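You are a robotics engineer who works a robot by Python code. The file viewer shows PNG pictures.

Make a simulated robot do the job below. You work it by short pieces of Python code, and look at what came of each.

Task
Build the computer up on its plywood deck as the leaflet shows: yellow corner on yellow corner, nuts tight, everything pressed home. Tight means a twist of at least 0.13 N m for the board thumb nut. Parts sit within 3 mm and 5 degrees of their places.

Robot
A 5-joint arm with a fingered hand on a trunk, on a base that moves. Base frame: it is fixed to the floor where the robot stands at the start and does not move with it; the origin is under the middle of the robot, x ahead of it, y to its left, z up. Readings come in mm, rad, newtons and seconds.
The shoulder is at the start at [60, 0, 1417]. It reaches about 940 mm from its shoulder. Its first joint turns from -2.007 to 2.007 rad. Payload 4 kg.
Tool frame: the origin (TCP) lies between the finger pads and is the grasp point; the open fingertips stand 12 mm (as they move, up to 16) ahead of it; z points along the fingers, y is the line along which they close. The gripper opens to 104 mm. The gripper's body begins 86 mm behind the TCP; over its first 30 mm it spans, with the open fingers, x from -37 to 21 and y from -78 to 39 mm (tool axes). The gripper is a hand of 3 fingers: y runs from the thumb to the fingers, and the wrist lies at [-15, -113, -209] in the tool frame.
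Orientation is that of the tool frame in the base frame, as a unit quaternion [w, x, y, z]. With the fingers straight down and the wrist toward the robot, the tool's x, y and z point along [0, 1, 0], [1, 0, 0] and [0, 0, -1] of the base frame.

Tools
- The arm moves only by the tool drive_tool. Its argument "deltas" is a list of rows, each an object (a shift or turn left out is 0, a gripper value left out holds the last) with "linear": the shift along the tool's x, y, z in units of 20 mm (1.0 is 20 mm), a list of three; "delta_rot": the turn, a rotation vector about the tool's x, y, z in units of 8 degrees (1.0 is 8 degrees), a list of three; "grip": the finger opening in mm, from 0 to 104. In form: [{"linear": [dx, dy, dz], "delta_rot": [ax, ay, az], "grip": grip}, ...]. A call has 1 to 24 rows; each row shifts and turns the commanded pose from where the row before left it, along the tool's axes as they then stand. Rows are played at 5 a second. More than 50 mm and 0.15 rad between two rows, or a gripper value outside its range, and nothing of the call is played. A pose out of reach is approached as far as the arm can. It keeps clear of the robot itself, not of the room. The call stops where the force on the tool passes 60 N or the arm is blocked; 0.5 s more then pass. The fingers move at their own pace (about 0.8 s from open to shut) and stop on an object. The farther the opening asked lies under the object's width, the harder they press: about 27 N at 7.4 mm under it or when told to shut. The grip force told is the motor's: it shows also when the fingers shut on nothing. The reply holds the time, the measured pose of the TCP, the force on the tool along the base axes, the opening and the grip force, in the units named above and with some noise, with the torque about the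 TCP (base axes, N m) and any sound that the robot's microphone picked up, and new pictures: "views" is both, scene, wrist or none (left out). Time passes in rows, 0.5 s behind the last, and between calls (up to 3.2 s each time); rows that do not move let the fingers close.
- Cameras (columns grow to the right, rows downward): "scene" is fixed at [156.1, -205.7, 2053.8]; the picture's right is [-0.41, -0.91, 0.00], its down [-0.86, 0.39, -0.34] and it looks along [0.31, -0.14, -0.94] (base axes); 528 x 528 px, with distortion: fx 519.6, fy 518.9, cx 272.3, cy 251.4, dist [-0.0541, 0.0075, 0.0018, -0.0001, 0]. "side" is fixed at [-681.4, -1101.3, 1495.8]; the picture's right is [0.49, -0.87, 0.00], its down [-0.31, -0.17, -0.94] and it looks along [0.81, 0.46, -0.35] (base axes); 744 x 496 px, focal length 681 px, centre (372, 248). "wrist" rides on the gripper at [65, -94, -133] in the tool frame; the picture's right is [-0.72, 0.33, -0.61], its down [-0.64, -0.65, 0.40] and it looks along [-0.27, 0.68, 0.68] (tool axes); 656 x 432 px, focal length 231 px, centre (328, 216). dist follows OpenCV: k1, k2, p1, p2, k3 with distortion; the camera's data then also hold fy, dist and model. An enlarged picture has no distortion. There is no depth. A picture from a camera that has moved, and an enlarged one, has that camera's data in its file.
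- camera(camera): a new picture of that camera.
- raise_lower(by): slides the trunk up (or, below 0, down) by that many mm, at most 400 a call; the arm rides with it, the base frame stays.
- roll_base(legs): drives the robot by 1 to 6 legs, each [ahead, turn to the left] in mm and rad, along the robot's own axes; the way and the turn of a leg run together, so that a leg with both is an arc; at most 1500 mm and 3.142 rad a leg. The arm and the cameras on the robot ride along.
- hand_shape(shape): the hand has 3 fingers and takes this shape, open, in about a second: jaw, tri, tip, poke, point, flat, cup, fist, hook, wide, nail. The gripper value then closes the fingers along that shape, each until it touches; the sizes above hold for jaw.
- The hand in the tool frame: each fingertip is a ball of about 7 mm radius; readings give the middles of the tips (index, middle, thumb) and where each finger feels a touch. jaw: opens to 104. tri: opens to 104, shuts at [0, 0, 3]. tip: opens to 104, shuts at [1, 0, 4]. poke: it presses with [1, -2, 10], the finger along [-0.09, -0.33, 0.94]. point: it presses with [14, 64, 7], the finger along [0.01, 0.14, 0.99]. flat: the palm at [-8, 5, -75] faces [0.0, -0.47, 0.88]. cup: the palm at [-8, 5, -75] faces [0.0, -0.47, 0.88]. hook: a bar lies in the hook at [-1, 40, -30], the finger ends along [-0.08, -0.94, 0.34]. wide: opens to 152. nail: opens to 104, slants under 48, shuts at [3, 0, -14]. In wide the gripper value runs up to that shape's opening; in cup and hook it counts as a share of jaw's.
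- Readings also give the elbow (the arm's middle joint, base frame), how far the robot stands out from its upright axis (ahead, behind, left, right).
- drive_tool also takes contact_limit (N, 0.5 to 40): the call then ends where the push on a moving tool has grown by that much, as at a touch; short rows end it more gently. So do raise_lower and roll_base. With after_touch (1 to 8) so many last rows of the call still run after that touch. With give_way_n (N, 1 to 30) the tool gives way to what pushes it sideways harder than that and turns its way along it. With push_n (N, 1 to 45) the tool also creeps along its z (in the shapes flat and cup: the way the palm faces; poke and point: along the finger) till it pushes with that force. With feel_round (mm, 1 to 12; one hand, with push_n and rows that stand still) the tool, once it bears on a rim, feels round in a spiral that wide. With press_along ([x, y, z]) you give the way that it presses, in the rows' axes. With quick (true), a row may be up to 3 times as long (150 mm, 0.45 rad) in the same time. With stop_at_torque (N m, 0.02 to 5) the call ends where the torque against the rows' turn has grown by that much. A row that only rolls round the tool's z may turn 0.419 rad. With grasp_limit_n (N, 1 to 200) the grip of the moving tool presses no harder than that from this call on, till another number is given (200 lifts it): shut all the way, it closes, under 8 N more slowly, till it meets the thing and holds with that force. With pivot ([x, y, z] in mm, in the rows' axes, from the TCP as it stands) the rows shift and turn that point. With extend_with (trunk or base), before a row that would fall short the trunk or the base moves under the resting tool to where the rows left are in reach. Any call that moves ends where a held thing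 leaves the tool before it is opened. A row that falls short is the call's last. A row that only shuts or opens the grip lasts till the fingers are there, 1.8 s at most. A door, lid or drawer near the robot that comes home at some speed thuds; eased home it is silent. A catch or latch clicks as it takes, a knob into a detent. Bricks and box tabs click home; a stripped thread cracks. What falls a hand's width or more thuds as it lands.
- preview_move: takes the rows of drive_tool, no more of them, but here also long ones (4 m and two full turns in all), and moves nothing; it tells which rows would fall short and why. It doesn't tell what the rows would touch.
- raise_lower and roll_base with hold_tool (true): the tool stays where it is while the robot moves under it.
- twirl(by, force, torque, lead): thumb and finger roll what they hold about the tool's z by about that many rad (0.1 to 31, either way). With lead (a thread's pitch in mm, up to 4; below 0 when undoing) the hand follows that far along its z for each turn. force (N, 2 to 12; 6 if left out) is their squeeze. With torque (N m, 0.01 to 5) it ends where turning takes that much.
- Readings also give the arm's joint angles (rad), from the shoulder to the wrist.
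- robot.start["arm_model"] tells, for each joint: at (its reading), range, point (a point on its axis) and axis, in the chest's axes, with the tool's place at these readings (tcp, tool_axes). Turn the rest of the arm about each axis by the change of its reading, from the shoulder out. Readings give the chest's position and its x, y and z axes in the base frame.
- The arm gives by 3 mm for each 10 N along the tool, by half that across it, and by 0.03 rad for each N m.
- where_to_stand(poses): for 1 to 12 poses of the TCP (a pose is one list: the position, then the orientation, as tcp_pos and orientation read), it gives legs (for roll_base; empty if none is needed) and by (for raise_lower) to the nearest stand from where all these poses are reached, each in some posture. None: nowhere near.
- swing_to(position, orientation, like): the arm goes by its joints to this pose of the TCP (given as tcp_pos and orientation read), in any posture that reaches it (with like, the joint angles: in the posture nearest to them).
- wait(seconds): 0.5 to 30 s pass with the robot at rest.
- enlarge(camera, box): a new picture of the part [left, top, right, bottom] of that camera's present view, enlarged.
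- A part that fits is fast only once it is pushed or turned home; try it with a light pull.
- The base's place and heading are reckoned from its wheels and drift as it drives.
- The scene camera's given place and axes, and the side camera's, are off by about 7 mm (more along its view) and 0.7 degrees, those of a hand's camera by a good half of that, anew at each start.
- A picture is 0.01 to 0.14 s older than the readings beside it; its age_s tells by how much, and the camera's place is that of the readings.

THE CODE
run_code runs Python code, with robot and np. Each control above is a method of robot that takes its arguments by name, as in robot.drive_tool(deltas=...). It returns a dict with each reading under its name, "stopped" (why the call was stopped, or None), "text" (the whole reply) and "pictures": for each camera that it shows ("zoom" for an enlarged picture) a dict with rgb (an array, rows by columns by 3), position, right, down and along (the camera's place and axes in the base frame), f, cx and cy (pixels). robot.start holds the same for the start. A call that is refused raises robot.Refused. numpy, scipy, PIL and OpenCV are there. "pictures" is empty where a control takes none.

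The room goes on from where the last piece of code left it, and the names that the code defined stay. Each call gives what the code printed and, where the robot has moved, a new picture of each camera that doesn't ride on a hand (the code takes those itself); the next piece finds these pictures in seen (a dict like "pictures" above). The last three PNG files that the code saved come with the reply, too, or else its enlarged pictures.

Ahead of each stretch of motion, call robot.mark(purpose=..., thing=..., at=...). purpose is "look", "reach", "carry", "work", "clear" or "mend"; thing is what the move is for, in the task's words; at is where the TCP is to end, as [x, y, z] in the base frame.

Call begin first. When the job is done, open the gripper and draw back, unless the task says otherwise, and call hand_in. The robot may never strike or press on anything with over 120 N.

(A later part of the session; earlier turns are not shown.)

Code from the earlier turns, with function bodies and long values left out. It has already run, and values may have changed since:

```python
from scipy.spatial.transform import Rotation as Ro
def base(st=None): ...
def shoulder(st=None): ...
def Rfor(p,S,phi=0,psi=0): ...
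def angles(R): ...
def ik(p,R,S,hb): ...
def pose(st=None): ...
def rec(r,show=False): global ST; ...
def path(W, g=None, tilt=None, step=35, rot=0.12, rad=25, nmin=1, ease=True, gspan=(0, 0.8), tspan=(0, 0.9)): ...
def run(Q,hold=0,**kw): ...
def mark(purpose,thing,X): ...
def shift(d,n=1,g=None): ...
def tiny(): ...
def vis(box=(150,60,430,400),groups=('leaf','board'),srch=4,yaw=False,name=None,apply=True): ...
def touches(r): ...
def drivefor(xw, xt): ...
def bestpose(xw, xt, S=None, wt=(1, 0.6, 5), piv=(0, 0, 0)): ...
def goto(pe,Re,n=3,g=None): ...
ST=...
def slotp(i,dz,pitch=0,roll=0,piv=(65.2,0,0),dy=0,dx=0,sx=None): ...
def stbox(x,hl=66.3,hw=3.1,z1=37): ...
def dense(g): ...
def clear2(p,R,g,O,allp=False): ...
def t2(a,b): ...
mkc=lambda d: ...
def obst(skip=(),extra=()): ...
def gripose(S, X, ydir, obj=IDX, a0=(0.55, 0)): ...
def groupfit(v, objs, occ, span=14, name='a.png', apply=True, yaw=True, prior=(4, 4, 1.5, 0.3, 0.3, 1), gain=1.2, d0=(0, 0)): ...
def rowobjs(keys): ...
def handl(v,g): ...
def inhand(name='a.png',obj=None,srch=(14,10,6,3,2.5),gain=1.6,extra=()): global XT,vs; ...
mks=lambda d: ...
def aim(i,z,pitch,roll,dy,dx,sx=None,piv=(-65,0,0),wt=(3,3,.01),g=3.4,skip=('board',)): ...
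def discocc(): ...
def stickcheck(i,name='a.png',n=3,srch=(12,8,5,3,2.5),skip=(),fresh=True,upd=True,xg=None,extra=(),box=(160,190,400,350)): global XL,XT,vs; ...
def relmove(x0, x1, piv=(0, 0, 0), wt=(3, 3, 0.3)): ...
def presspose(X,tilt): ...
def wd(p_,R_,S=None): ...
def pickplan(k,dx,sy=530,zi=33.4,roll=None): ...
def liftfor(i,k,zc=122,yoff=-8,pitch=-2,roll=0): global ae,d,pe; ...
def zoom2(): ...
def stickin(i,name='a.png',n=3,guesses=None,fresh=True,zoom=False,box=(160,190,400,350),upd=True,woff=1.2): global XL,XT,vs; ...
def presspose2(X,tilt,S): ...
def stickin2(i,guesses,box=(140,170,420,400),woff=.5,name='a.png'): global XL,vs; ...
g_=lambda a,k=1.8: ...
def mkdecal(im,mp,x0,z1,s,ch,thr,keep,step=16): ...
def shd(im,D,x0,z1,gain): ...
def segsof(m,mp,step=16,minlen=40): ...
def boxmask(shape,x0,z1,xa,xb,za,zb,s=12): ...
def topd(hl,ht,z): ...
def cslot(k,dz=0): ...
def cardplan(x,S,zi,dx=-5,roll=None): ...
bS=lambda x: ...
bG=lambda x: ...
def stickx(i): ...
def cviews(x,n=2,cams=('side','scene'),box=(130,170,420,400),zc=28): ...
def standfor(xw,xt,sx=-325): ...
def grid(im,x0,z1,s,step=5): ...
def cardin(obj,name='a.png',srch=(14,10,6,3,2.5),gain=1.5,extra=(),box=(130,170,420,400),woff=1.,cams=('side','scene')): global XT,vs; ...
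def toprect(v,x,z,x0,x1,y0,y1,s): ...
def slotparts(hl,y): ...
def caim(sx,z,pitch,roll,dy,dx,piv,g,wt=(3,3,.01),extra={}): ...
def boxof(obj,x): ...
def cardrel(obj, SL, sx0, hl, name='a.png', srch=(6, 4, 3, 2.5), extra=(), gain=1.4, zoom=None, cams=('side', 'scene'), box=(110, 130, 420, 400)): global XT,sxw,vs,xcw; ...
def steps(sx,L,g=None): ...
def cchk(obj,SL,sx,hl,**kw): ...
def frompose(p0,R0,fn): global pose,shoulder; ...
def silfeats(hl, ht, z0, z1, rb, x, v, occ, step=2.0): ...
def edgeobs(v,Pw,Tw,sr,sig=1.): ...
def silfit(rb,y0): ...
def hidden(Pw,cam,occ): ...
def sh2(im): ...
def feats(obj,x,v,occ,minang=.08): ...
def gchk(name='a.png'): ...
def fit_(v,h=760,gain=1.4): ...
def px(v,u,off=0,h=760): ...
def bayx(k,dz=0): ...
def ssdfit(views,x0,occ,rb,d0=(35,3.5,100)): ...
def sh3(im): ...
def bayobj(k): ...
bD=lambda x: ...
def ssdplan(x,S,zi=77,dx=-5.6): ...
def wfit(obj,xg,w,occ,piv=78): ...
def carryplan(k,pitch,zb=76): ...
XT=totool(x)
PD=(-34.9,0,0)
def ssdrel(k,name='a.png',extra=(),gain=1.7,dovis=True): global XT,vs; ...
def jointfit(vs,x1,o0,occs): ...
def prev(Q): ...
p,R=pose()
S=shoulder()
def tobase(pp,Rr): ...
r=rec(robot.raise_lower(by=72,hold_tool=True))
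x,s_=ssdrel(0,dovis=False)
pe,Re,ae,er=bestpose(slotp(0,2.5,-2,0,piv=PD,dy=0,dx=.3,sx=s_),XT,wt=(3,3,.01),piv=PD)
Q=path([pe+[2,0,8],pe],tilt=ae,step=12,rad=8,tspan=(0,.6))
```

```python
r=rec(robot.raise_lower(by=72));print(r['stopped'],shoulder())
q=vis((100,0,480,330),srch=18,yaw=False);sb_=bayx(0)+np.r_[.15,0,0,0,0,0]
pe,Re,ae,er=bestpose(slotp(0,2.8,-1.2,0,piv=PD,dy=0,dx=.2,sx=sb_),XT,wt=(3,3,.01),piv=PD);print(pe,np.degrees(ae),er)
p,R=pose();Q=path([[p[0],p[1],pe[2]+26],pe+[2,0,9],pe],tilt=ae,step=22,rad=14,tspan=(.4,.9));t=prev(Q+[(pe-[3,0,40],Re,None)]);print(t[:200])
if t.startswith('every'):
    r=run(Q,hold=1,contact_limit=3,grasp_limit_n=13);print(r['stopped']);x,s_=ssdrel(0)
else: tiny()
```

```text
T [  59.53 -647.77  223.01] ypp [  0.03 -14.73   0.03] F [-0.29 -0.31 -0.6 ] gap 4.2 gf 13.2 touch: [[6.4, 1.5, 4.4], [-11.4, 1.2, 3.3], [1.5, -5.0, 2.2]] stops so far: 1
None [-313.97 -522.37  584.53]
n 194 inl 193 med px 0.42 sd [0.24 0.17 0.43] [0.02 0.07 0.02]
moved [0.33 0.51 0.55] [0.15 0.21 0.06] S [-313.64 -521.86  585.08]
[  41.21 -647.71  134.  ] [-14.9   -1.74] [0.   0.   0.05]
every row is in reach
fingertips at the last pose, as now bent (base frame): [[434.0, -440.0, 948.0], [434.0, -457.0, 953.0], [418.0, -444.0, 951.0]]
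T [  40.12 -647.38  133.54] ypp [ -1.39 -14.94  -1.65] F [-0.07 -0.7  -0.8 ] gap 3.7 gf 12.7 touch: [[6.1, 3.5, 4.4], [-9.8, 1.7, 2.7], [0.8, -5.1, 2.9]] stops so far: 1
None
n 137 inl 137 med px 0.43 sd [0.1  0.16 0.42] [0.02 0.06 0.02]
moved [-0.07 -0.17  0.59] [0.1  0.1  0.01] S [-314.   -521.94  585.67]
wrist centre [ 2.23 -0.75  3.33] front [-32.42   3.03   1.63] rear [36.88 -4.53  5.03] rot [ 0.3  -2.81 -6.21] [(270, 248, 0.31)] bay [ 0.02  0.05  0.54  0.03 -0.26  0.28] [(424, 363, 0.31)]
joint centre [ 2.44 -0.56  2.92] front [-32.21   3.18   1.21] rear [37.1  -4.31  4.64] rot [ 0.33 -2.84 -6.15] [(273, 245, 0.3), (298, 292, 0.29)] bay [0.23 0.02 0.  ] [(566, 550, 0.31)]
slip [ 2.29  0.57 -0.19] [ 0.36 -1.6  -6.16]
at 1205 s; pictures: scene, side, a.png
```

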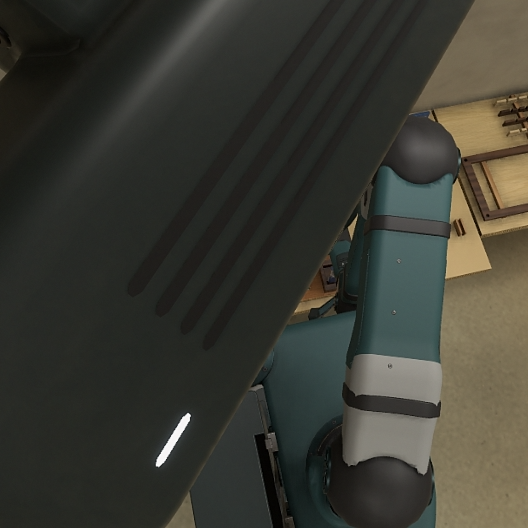

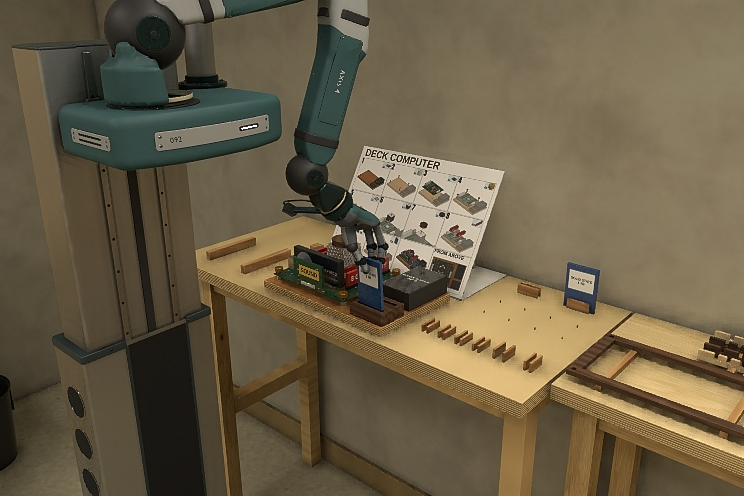

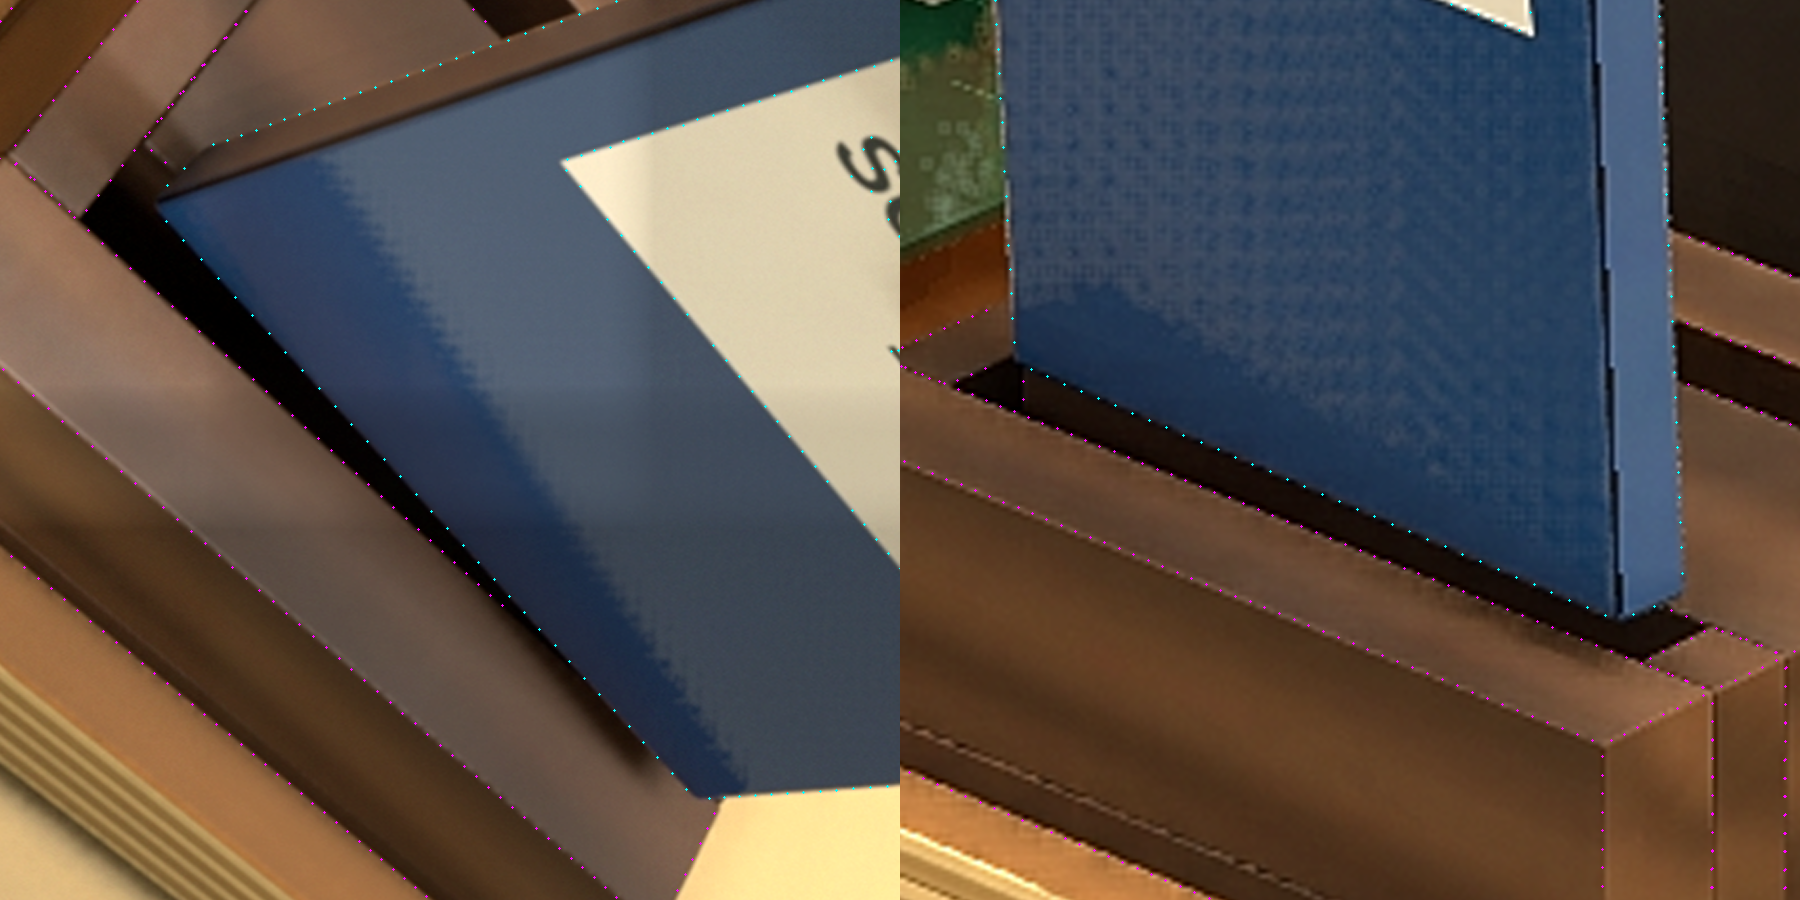

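```python
xw=slotp(0,2.8,-2.2,0,piv=PD,dy=0,dx=.2,sx=s_);d,Sn=drivefor(xw,XT);pe,Re,ae,er=bestpose(xw,XT,Sn,piv=PD);dS=Sn-shoulder();print(d,pe,np.degrees(ae),ik(pe,Re,Sn,base()[1])[0])
for dz in (20,10,0,-30):
    row_=[]
    for dx in (-8,-4,0):
        pp=pe-dS+[dx,0,dz];t=robot.where_to_stand(poses=[tobase(pp,Rfor(pp,shoulder(),*ae))]);row_.append((t.get('legs'),t.get('by')))
    print(dz,row_)
tiny()
```

```text
43.28825132373226 [  40.91 -646.09  135.37] [-14.27  -1.24] [-1.35  1.16  2.33 -1.05 -0.39]
20 [([], 0.0), ([], 0.0), ([], 0.0)]
10 [([], 0.0), ([], 0.0), ([], 0.0)]
0 [([], 0.0), ([], 0.0), ([], 0.0)]
-30 [([], 0.0), ([], 0.0), ([], 0.0)]
at 1205 s; pictures: scene, side, t.png
```

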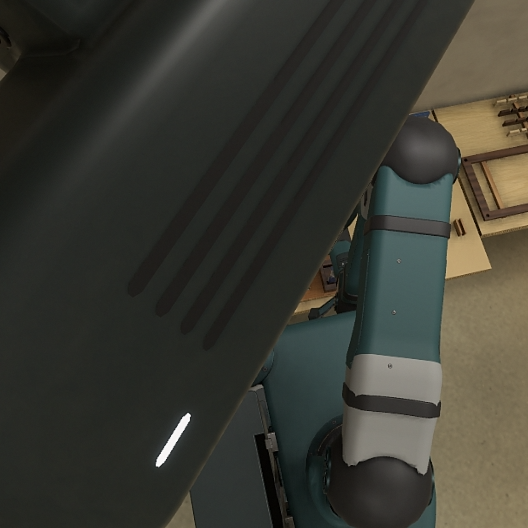

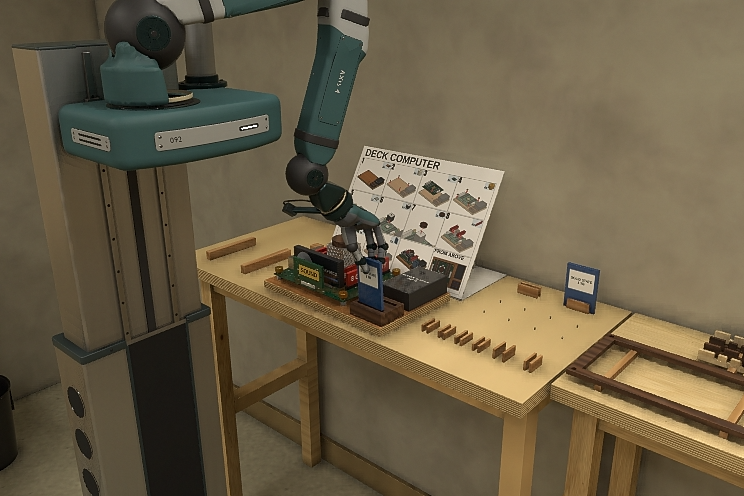

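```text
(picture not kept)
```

```python
mark('mend','first SSD',pe);p,R=pose();pc=pe-dS+[0,0,9]
Q=path([p+[0,6,9],pc],tilt=ae,step=16,rad=10);t=prev(Q);print(t[:100]);assert t.startswith('every')
r=run(Q,hold=1,grasp_limit_n=13);print(r['stopped'])
x,s_=ssdrel(0,name=None)
xw=slotp(0,2.8,-2.2,0,piv=PD,dy=0,dx=.2,sx=s_);d,Sn=drivefor(xw,XT);print(d);assert 15<d<70
r=rec(robot.roll_base(legs=[[round(float(d),1),0]]));print(r['stopped'])
q=vis((100,0,480,330),srch=18,yaw=True);q=vis((100,0,480,330),srch=4,yaw=True);x,s_=ssdrel(0,dovis=False)
pe,Re,ae,er=bestpose(slotp(0,2.5,-2.2,0,piv=PD,dy=0,dx=.3,sx=s_),XT,wt=(3,3,.01),piv=PD);print(pe,np.degrees(ae),er)
```

```text
every row is in reach
fingertips at the last pose, as now bent (base frame): [[441.0, -397.0, 999.0]
T [  41.19 -602.99  144.84] ypp [  4.58 -14.28  -1.32] F [ 0.1  0.  -0.7] gap 3.7 gf 12.5 touch: [[5.1, 3.0, 3.5], [-10.8, 1.7, 3.0], [0.2, -5.5, 2.7]] stops so far: 1
None
n 169 inl 168 med px 0.46 sd [0.09 0.17 0.36] [0.02 0.05 0.02]
moved [-0.2  -0.16 -0.54] [0.11 0.12 0.03] S [-314.27 -522.08  585.13]
wrist centre [-42.96  -1.49  13.48] front [-77.83  -2.01  12.3 ] rear [-8.08 -0.96 14.67] rot [-0.41 -1.95  0.85] [(270, 244, 0.31)] bay [-0.03  0.01  0.78  0.03 -0.47  0.17] [(343, 309, 0.31)]
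joint centre [-42.82  -1.35  13.15] front [-77.69  -1.88  11.89] rear [-7.94 -0.81 14.4 ] rot [-0.3  -2.07  0.88] [(274, 246, 0.31), (312, 302, 0.11)] bay [0.17 0.04 0.  ] [(633, 618, 0.31)]
slip [-0.03 -0.43  0.32] [-0.35  0.13  1.06]
35.839749278132594
T [  40.21 -638.45  145.4 ] ypp [  4.5  -14.21  -1.34] F [ 0.28  0.51 -0.8 ] gap 3.7 gf 12.5 touch: [[6.2, 2.9, 3.1], [-10.5, 2.2, 3.8], [0.3, -5.2, 2.7]] stops so far: 1
None
n 165 inl 164 med px 0.44 sd [0.09 0.15 0.41] [0.02 0.06 0.02]
moved [ 0.76  0.38 -0.92] [0.01 0.14 0.12] S [-313.57 -557.9   585.31]
n 165 inl 164 med px 0.45 sd [0.09 0.15 0.41] [0.02 0.06 0.02]
moved [-0.  0. -0.] [ 0.01  0.14 -0.  ] S [-313.57 -557.89  585.31]
wrist centre [-9.28 -2.84 13.6 ] front [-44.13  -4.54  13.18] rear [25.58 -1.15 14.03] rot [-2.02 -0.75  2.77] [(270, 233, 0.33)] bay [ 0.01  0.17  0.78  0.15 -0.13  0.3 ] [(415, 367, 0.32)]
joint centre [-8.95 -2.65 13.36] front [-43.8   -4.42  12.9 ] rear [25.91 -0.88 13.81] rot [-2.01 -0.8   2.89] [(272, 242, 0.32), (318, 313, 0.12)] bay [0.19 0.07 0.  ] [(610, 592, 0.3)]
slip [-1.09 -2.22  0.03] [-1.69  1.2   1.99]
[  42.41 -645.34  134.98] [-15.76  -3.17] [0.   0.   3.04]
at 1208 s; pictures: scene, side, a.png
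```

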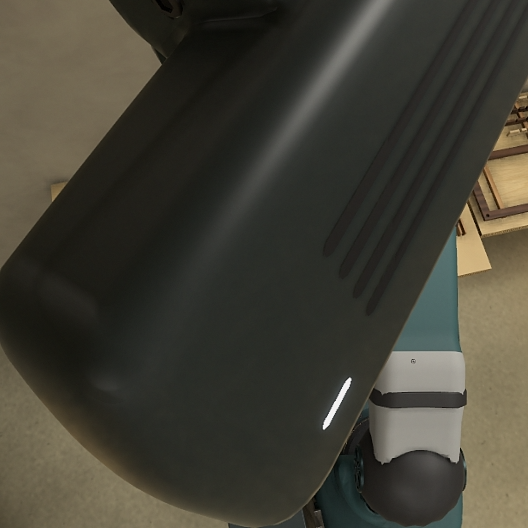

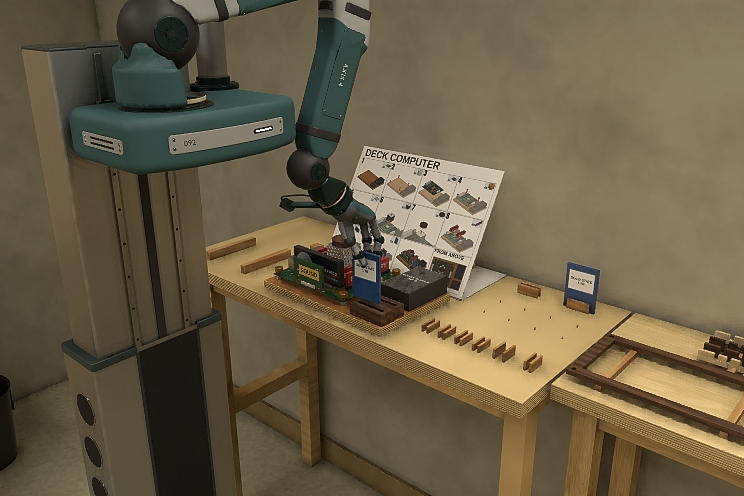

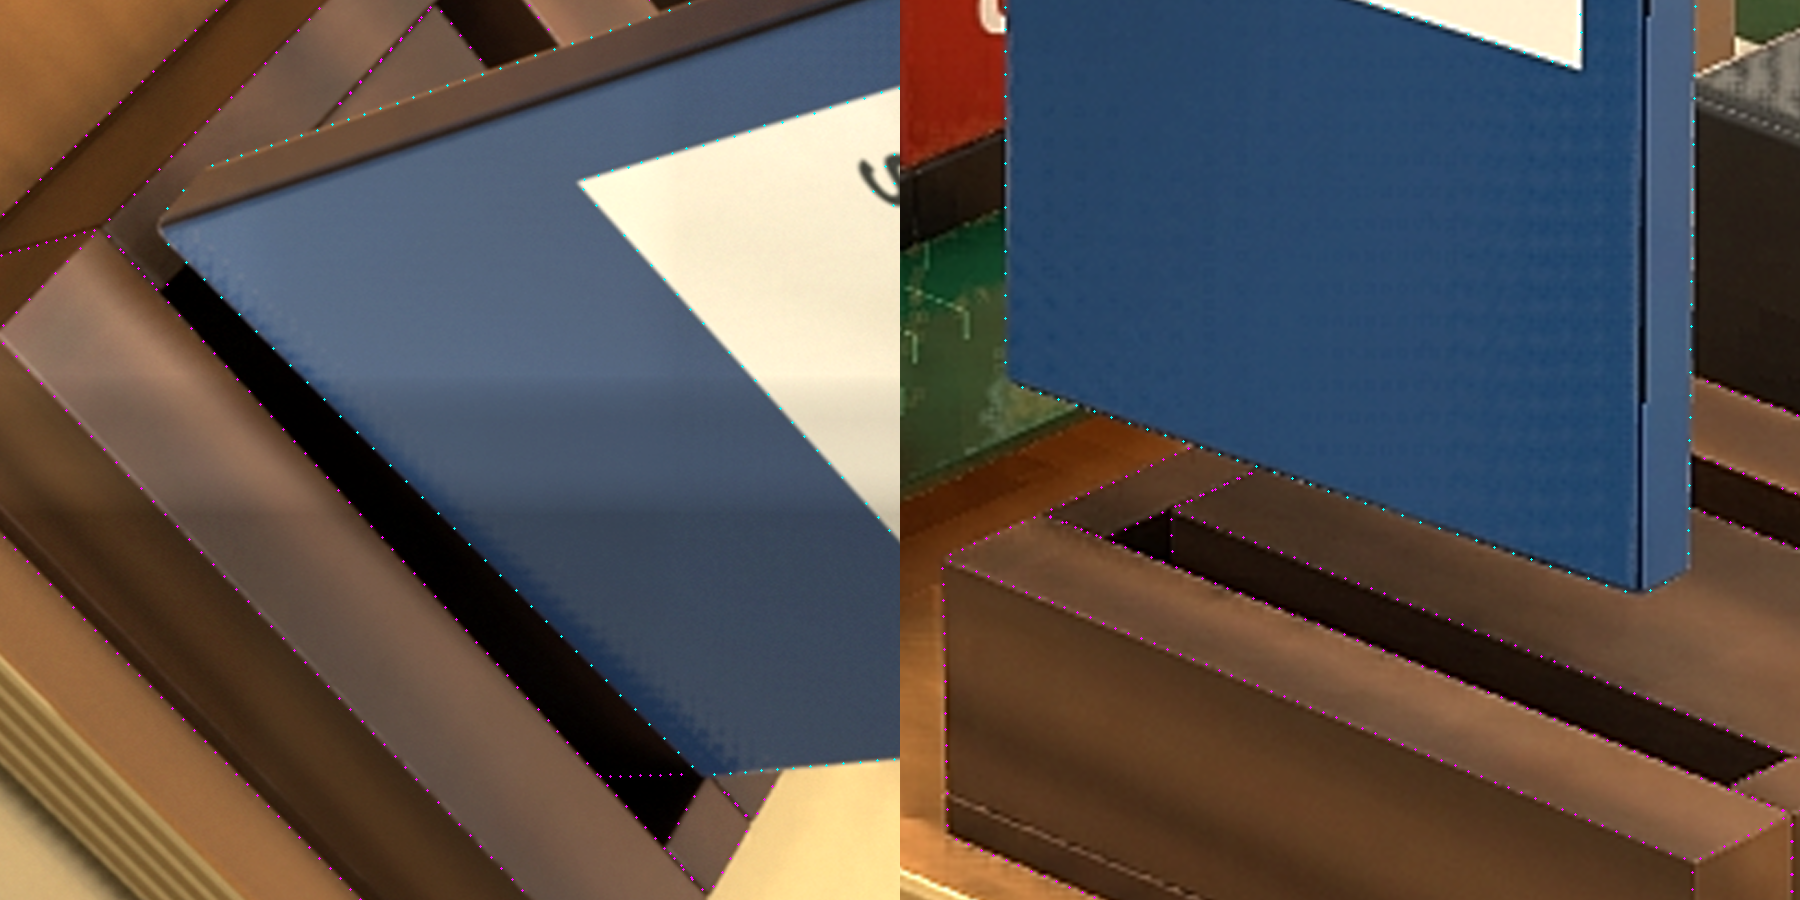

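```python
r=run(steps(sb_,[[3,1,-1.5],[4.5,1.2,-2]],g=[0,0]),hold=3,grasp_limit_n=200);print(r['stopped'])
x,s_=ssdrel(0)
def pickpitch(s_,z,dy=0,dx=0,roll=0,lo=.9,hi=2.8):
    out=[]
    for pt_ in np.r_[np.arange(-hi,-lo+.01,.2),np.arange(lo,hi+.01,.2)]:
        piv=(34.9*np.sign(pt_),0,0);pe,Re,ae,er=bestpose(slotp(0,z,pt_,roll,piv=piv,dy=dy,dx=dx-.2*np.sign(pt_),sx=s_),XT,wt=(3,3,.01),piv=piv);out.append((abs(er[2])+.1*abs(abs(pt_)-2),pt_,pe,Re,ae,er))
    b=min(out,key=lambda a:a[0]);print('pitch',round(b[1],1),(b[2]-pose()[0]).round(1),np.degrees(b[4]).round(2),'yaw left',b[5][2].round(2));return b[2:5]
pe,Re,ae=pickpitch(s_,2.)
```

```text
T [  43.17 -645.88  140.04] ypp [  3.62 -14.3   -1.37] F [ 0.4  -0.08 -0.8 ] gap 1.7 gf 27.2 mean force: [0.08, -0.06, -0.54] touch: [[4.9, 3.0, 4.3], [-10.9, 1.6, 2.5], [0.4, -4.5, 2.2]] stops so far: 1
None
n 157 inl 156 med px 0.46 sd [0.1  0.16 0.43] [0.02 0.06 0.02]
moved [-0.07 -0.91  0.83] [ 0.1   0.15 -0.04] S [-314.78 -559.07  585.14]
wrist centre [ 0.51 -1.59 10.47] front [-34.37  -1.82   9.4 ] rear [35.39 -1.37 11.54] rot [-2.97 -1.76  0.32] [(276, 247, 0.3)] bay [ 0.07  0.03  0.65  0.08 -0.27  0.39] [(439, 379, 0.36)]
joint centre [ 0.93 -1.3  10.05] front [-33.95  -1.61   8.92] rear [35.81 -0.99 11.19] rot [-2.99 -1.88  0.46] [(278, 247, 0.31), (316, 312, 0.11)] bay [0.21 0.01 0.  ] [(608, 587, 0.31)]
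slip [ 1.31 -0.98  0.18] [-1.04 -0.97 -1.43]
pitch -2.0 [-3.   1.  -6.7] [-14.68  -4.35] yaw left -0.07
at 1209 s; pictures: scene, side, a.png
```

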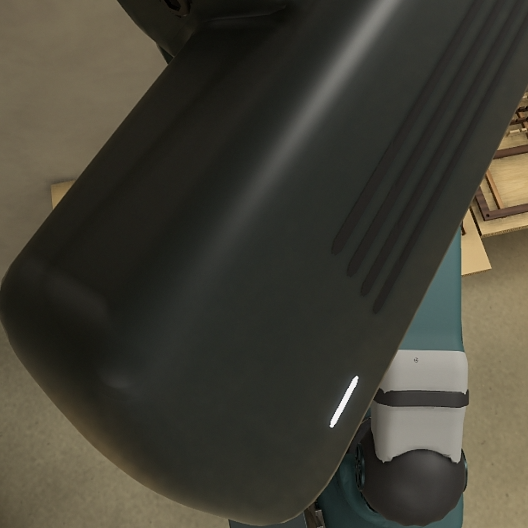

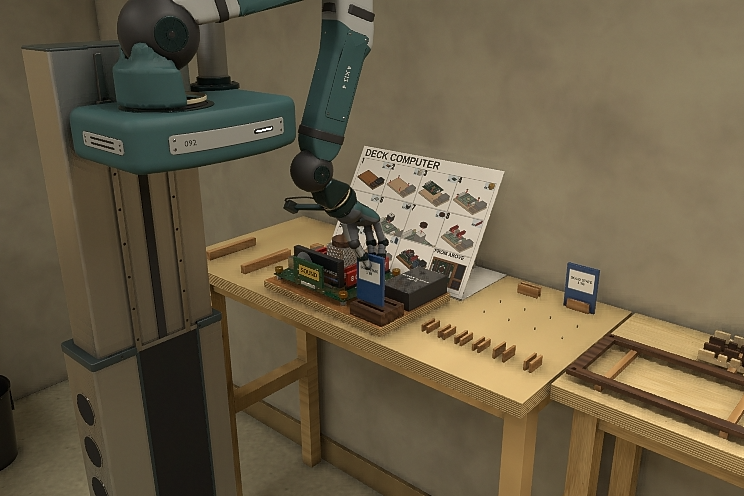

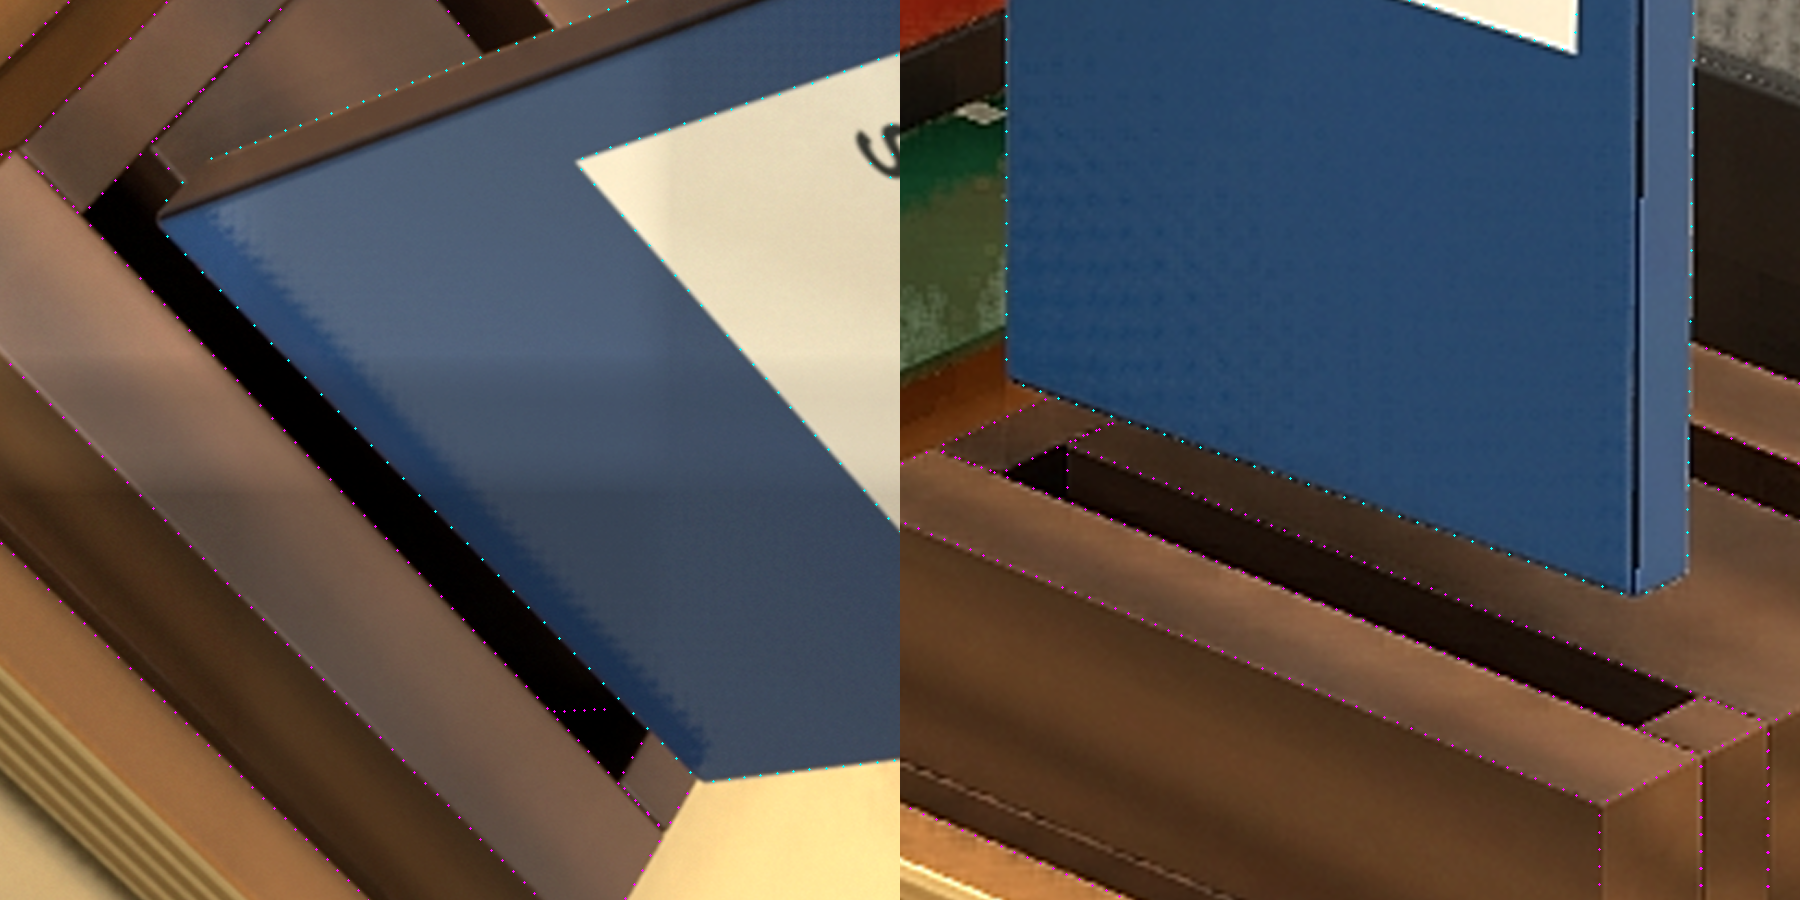

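```python
pe,Re,ae=pickpitch(s_,2.,roll=-.5)
Q=goto(pe,Re,3);t=prev(Q+[(pe-[2,0,35],Re,None)]);print(t[:160]);assert t.startswith('every')
r=run(Q,hold=2,contact_limit=3);print(r['stopped']);x,s_=ssdrel(0)
```

```text
pitch -2.0 [-2.2  1.  -6.7] [-14.63  -3.85] yaw left 0.11
every row is in reach
fingertips at the last pose, as now bent (base frame): [[436.0, -439.0, 954.0], [435.0, -454.0, 959.0], [420.0, -443.0, 956.0]]
T [  40.1  -645.56  133.63] ypp [  3.12 -14.61  -3.92] F [-0.9  -0.04  0.2 ] gap 1.7 gf 27.1 mean force: [0.28, -0.1, -0.2] touch: [[5.3, 2.8, 3.6], [-11.4, 1.9, 3.2], [-0.4, -3.2, 1.8]] stops so far: 1
None
n 158 inl 157 med px 0.45 sd [0.08 0.15 0.42] [0.02 0.06 0.02]
moved [ 0.28 -0.08  0.48] [ 0.08  0.08 -0.05] S [-314.52 -559.1   585.62]
wrist centre [-0.4  -0.72  3.65] front [-35.28  -0.55   2.5 ] rear [34.48 -0.89  4.8 ] rot [-0.52 -1.89 -0.29] [(275, 243, 0.32)] bay [ 0.02  0.05  0.47  0.14 -0.21  0.39] [(439, 364, 0.47)]
joint centre [ 0.01 -0.43  3.14] front [-34.87  -0.34   1.94] rear [34.89 -0.52  4.34] rot [-0.49 -1.97 -0.15] [(277, 235, 0.32), (307, 304, 0.29)] bay [0.24 0.06 0.  ] [(558, 539, 0.3)]
slip [ 0.02 -0.06 -0.21] [-0.06  0.01 -0.07]
at 1210 s; pictures: scene, side, a.png
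```

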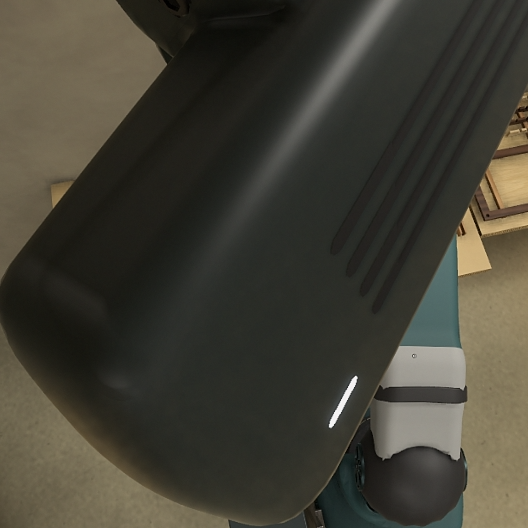

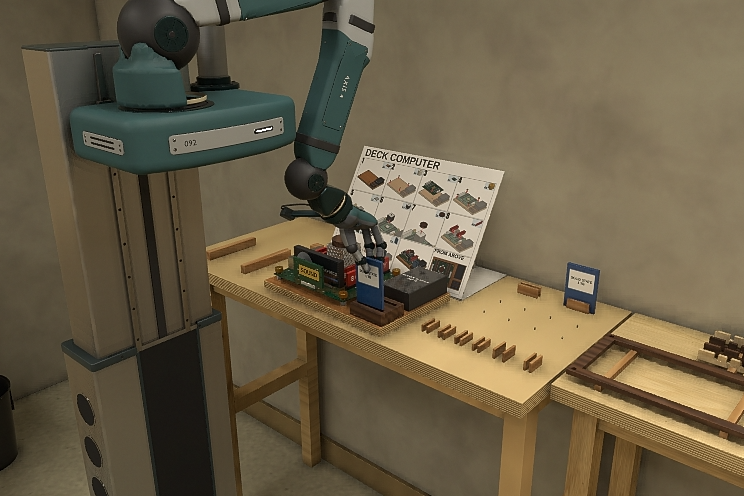

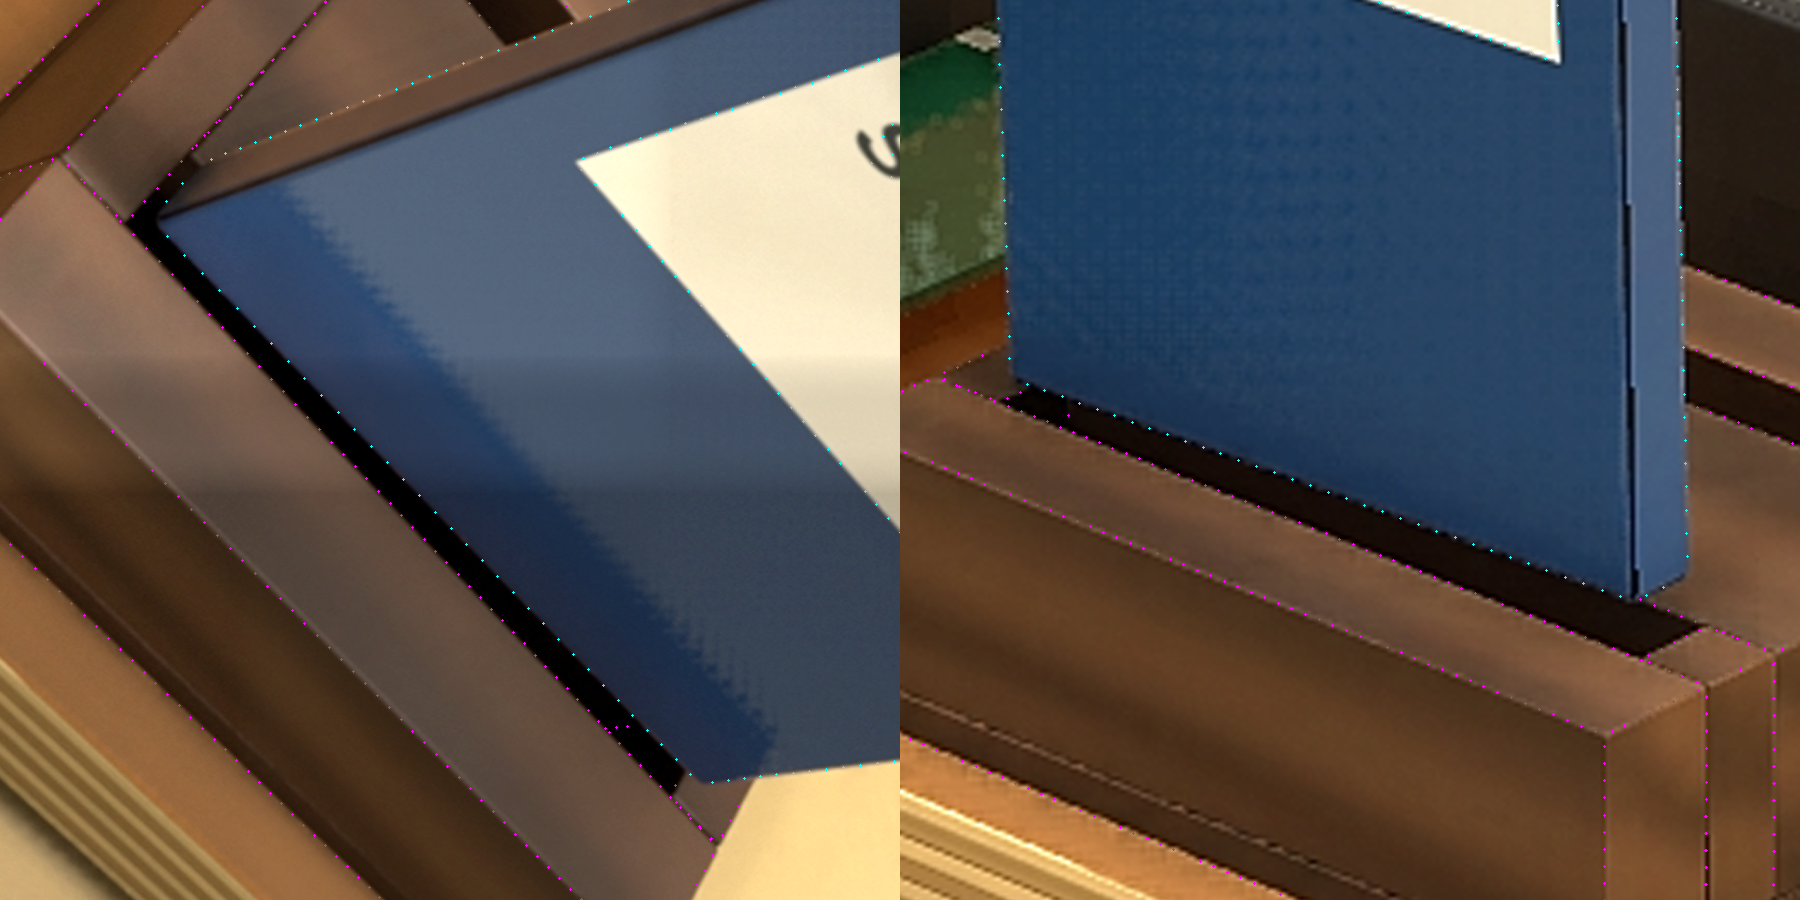

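```python
mark('work','first SSD',pose()[0]-[0,0,29])
r=run(steps(sb_,[[.1,.45,-1.2],[0,.25,-1.6],[0,0,-2],[0,0,-3]]),hold=2,contact_limit=4);print(r['stopped']);x,s_=ssdrel(0)
```

```text
T [  41.75 -645.19  126.61] ypp [  3.24 -14.63  -3.97] F [ 0.71 -0.27  0.  ] gap 1.6 gf 27.7 mean force: [0.46, -0.28, -0.44] touch: [[5.8, 2.5, 2.9], [-12.9, 2.3, 5.0], [0.1, -3.9, 0.4]] stops so far: 1
None
n 155 inl 154 med px 0.46 sd [0.08 0.16 0.41] [0.02 0.06 0.02]
moved [-0.11 -0.34 -0.7 ] [ 0.1   0.08 -0.12] S [-314.63 -559.39  584.92]
wrist centre [ 0.07 -0.92 -3.96] front [-34.8   -0.98  -5.38] rear [34.94 -0.86 -2.54] rot [-1.67 -2.33  0.07] [(256, 233, 0.31)] bay [-0.11  0.06  0.59 -0.03 -0.24  0.53] [(380, 319, 0.47)]
joint centre [ 0.47 -0.64 -4.4 ] front [-34.39  -0.81  -5.91] rear [35.34 -0.48 -2.9 ] rot [-1.72 -2.47  0.24] [(256, 226, 0.3), (292, 292, 0.13)] bay [ 0.25 -0.    0.  ] [(514, 493, 0.32)]
slip [ 0.58 -1.69  0.78] [-1.28 -0.49  0.29]
at 1212 s; pictures: scene, side, a.png
```

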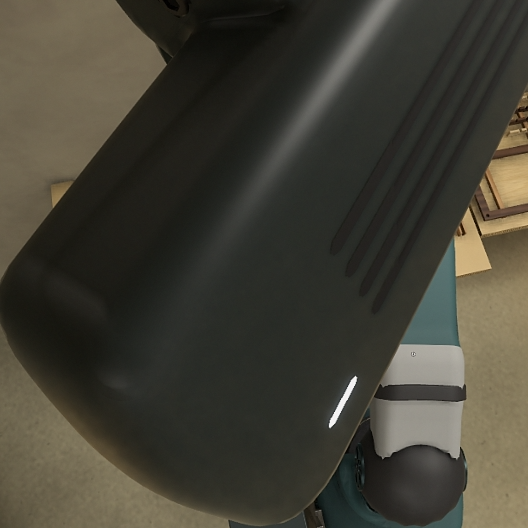

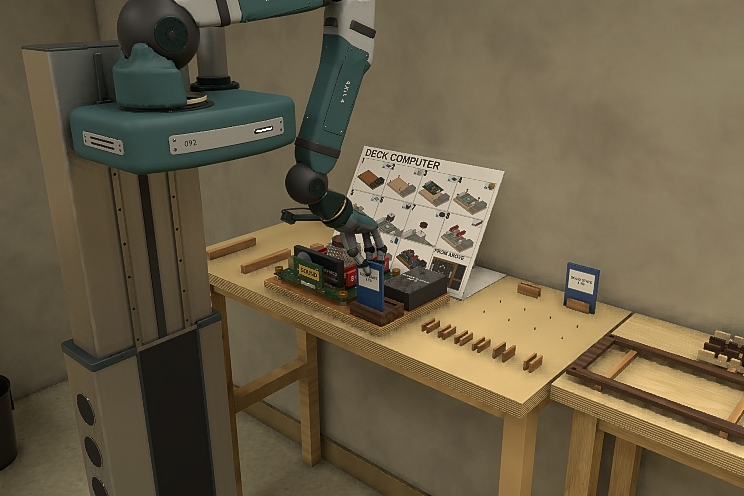

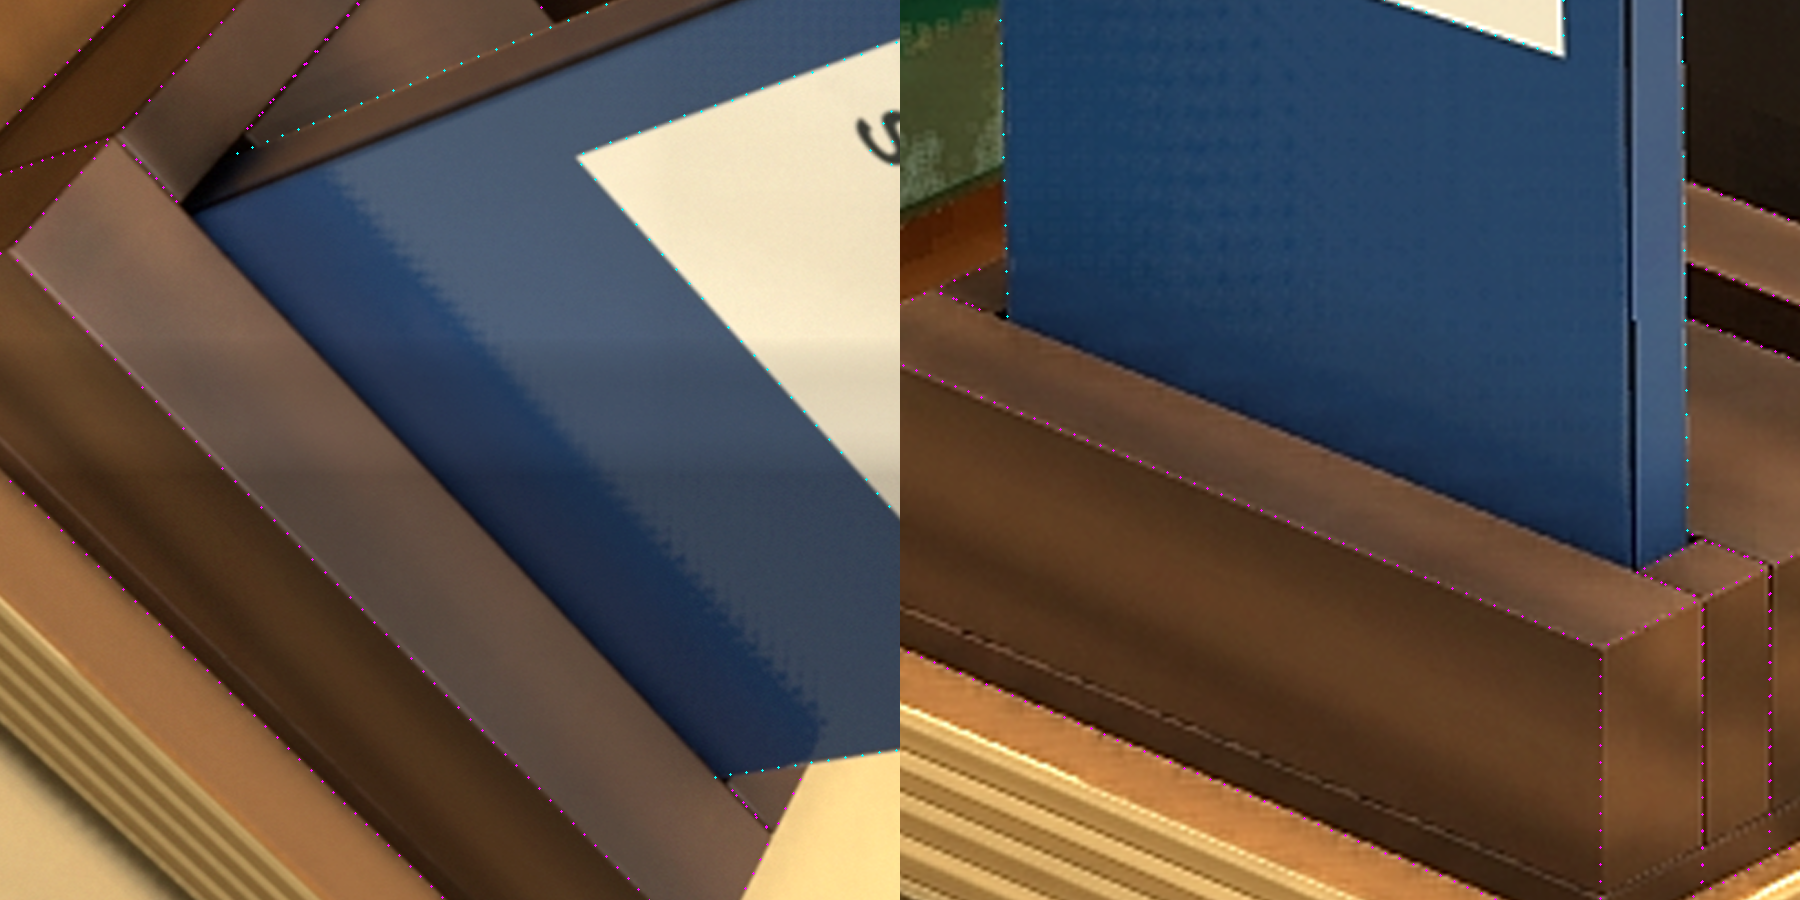

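```python
x0=x.copy();x1=slotp(0,-17,0,0,piv=(0,0,0),dy=-.2,dx=.2,sx=s_);pe,Re,ae,er=relmove(x0,x1,wt=(3,3,.01));a0=angles(pose()[1])[1:];am=a0+(ae-a0)*[.5,.7];print((pe-pose()[0]).round(2),np.degrees(ae-a0).round(2),er.round(2))
Q=goto(pe,Rfor(pe,shoulder(),*am),4);t=prev(Q+[(pe-[1,0,20],Q[-1][1],None)]);print(t[:100]);assert t.startswith('every')
r=run(Q,hold=2,contact_limit=10);print(r['stopped'],[l for l in r['text'].split('\n') if 'heard' in l]);x,s_=ssdrel(0)
```

```text
[ -2.06  -3.23 -12.44] [ 2.33 -1.92] [-0.   -0.   -3.48]
every row is in reach
fingertips at the last pose, as now bent (base frame): [[433.0, -441.0, 949.0]
T [  39.45 -648.84  113.18] ypp [  0.8  -13.45  -5.15] F [1.29 0.26 0.2 ] gap 1.7 gf 27.1 mean force: [1.02, 0.37, 0.18] touch: [[6.0, 3.4, 3.3], [-13.5, 1.9, 7.3], [-1.0, -3.8, 1.6]] stops so far: 1
None []
n 142 inl 141 med px 0.46 sd [0.08 0.14 0.39] [0.02 0.05 0.02]
moved [0.49 0.56 0.42] [ 0.1   0.06 -0.01] S [-314.04 -558.84  585.34]
wrist centre [  0.02  -0.41 -16.35] front [-34.88   0.05 -16.5 ] rear [ 34.92  -0.87 -16.21] rot [-0.09 -0.24 -0.76] [(229, 204, 0.32)] bay [-0.09  0.05  0.47  0.01 -0.29  0.35] [(406, 345, 0.49)]
joint centre [  0.39  -0.23 -16.81] front [-34.5    0.16 -17.03] rear [ 35.29  -0.62 -16.58] rot [-0.17 -0.37 -0.64] [(228, 202, 0.34), (257, 254, 0.14)] bay [ 0.27 -0.02  0.  ] [(506, 494, 0.32)]
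slip [-0.98  0.61 -0.1 ] [0.5  0.82 1.47]
at 1213 s; pictures: scene, side, a.png
```

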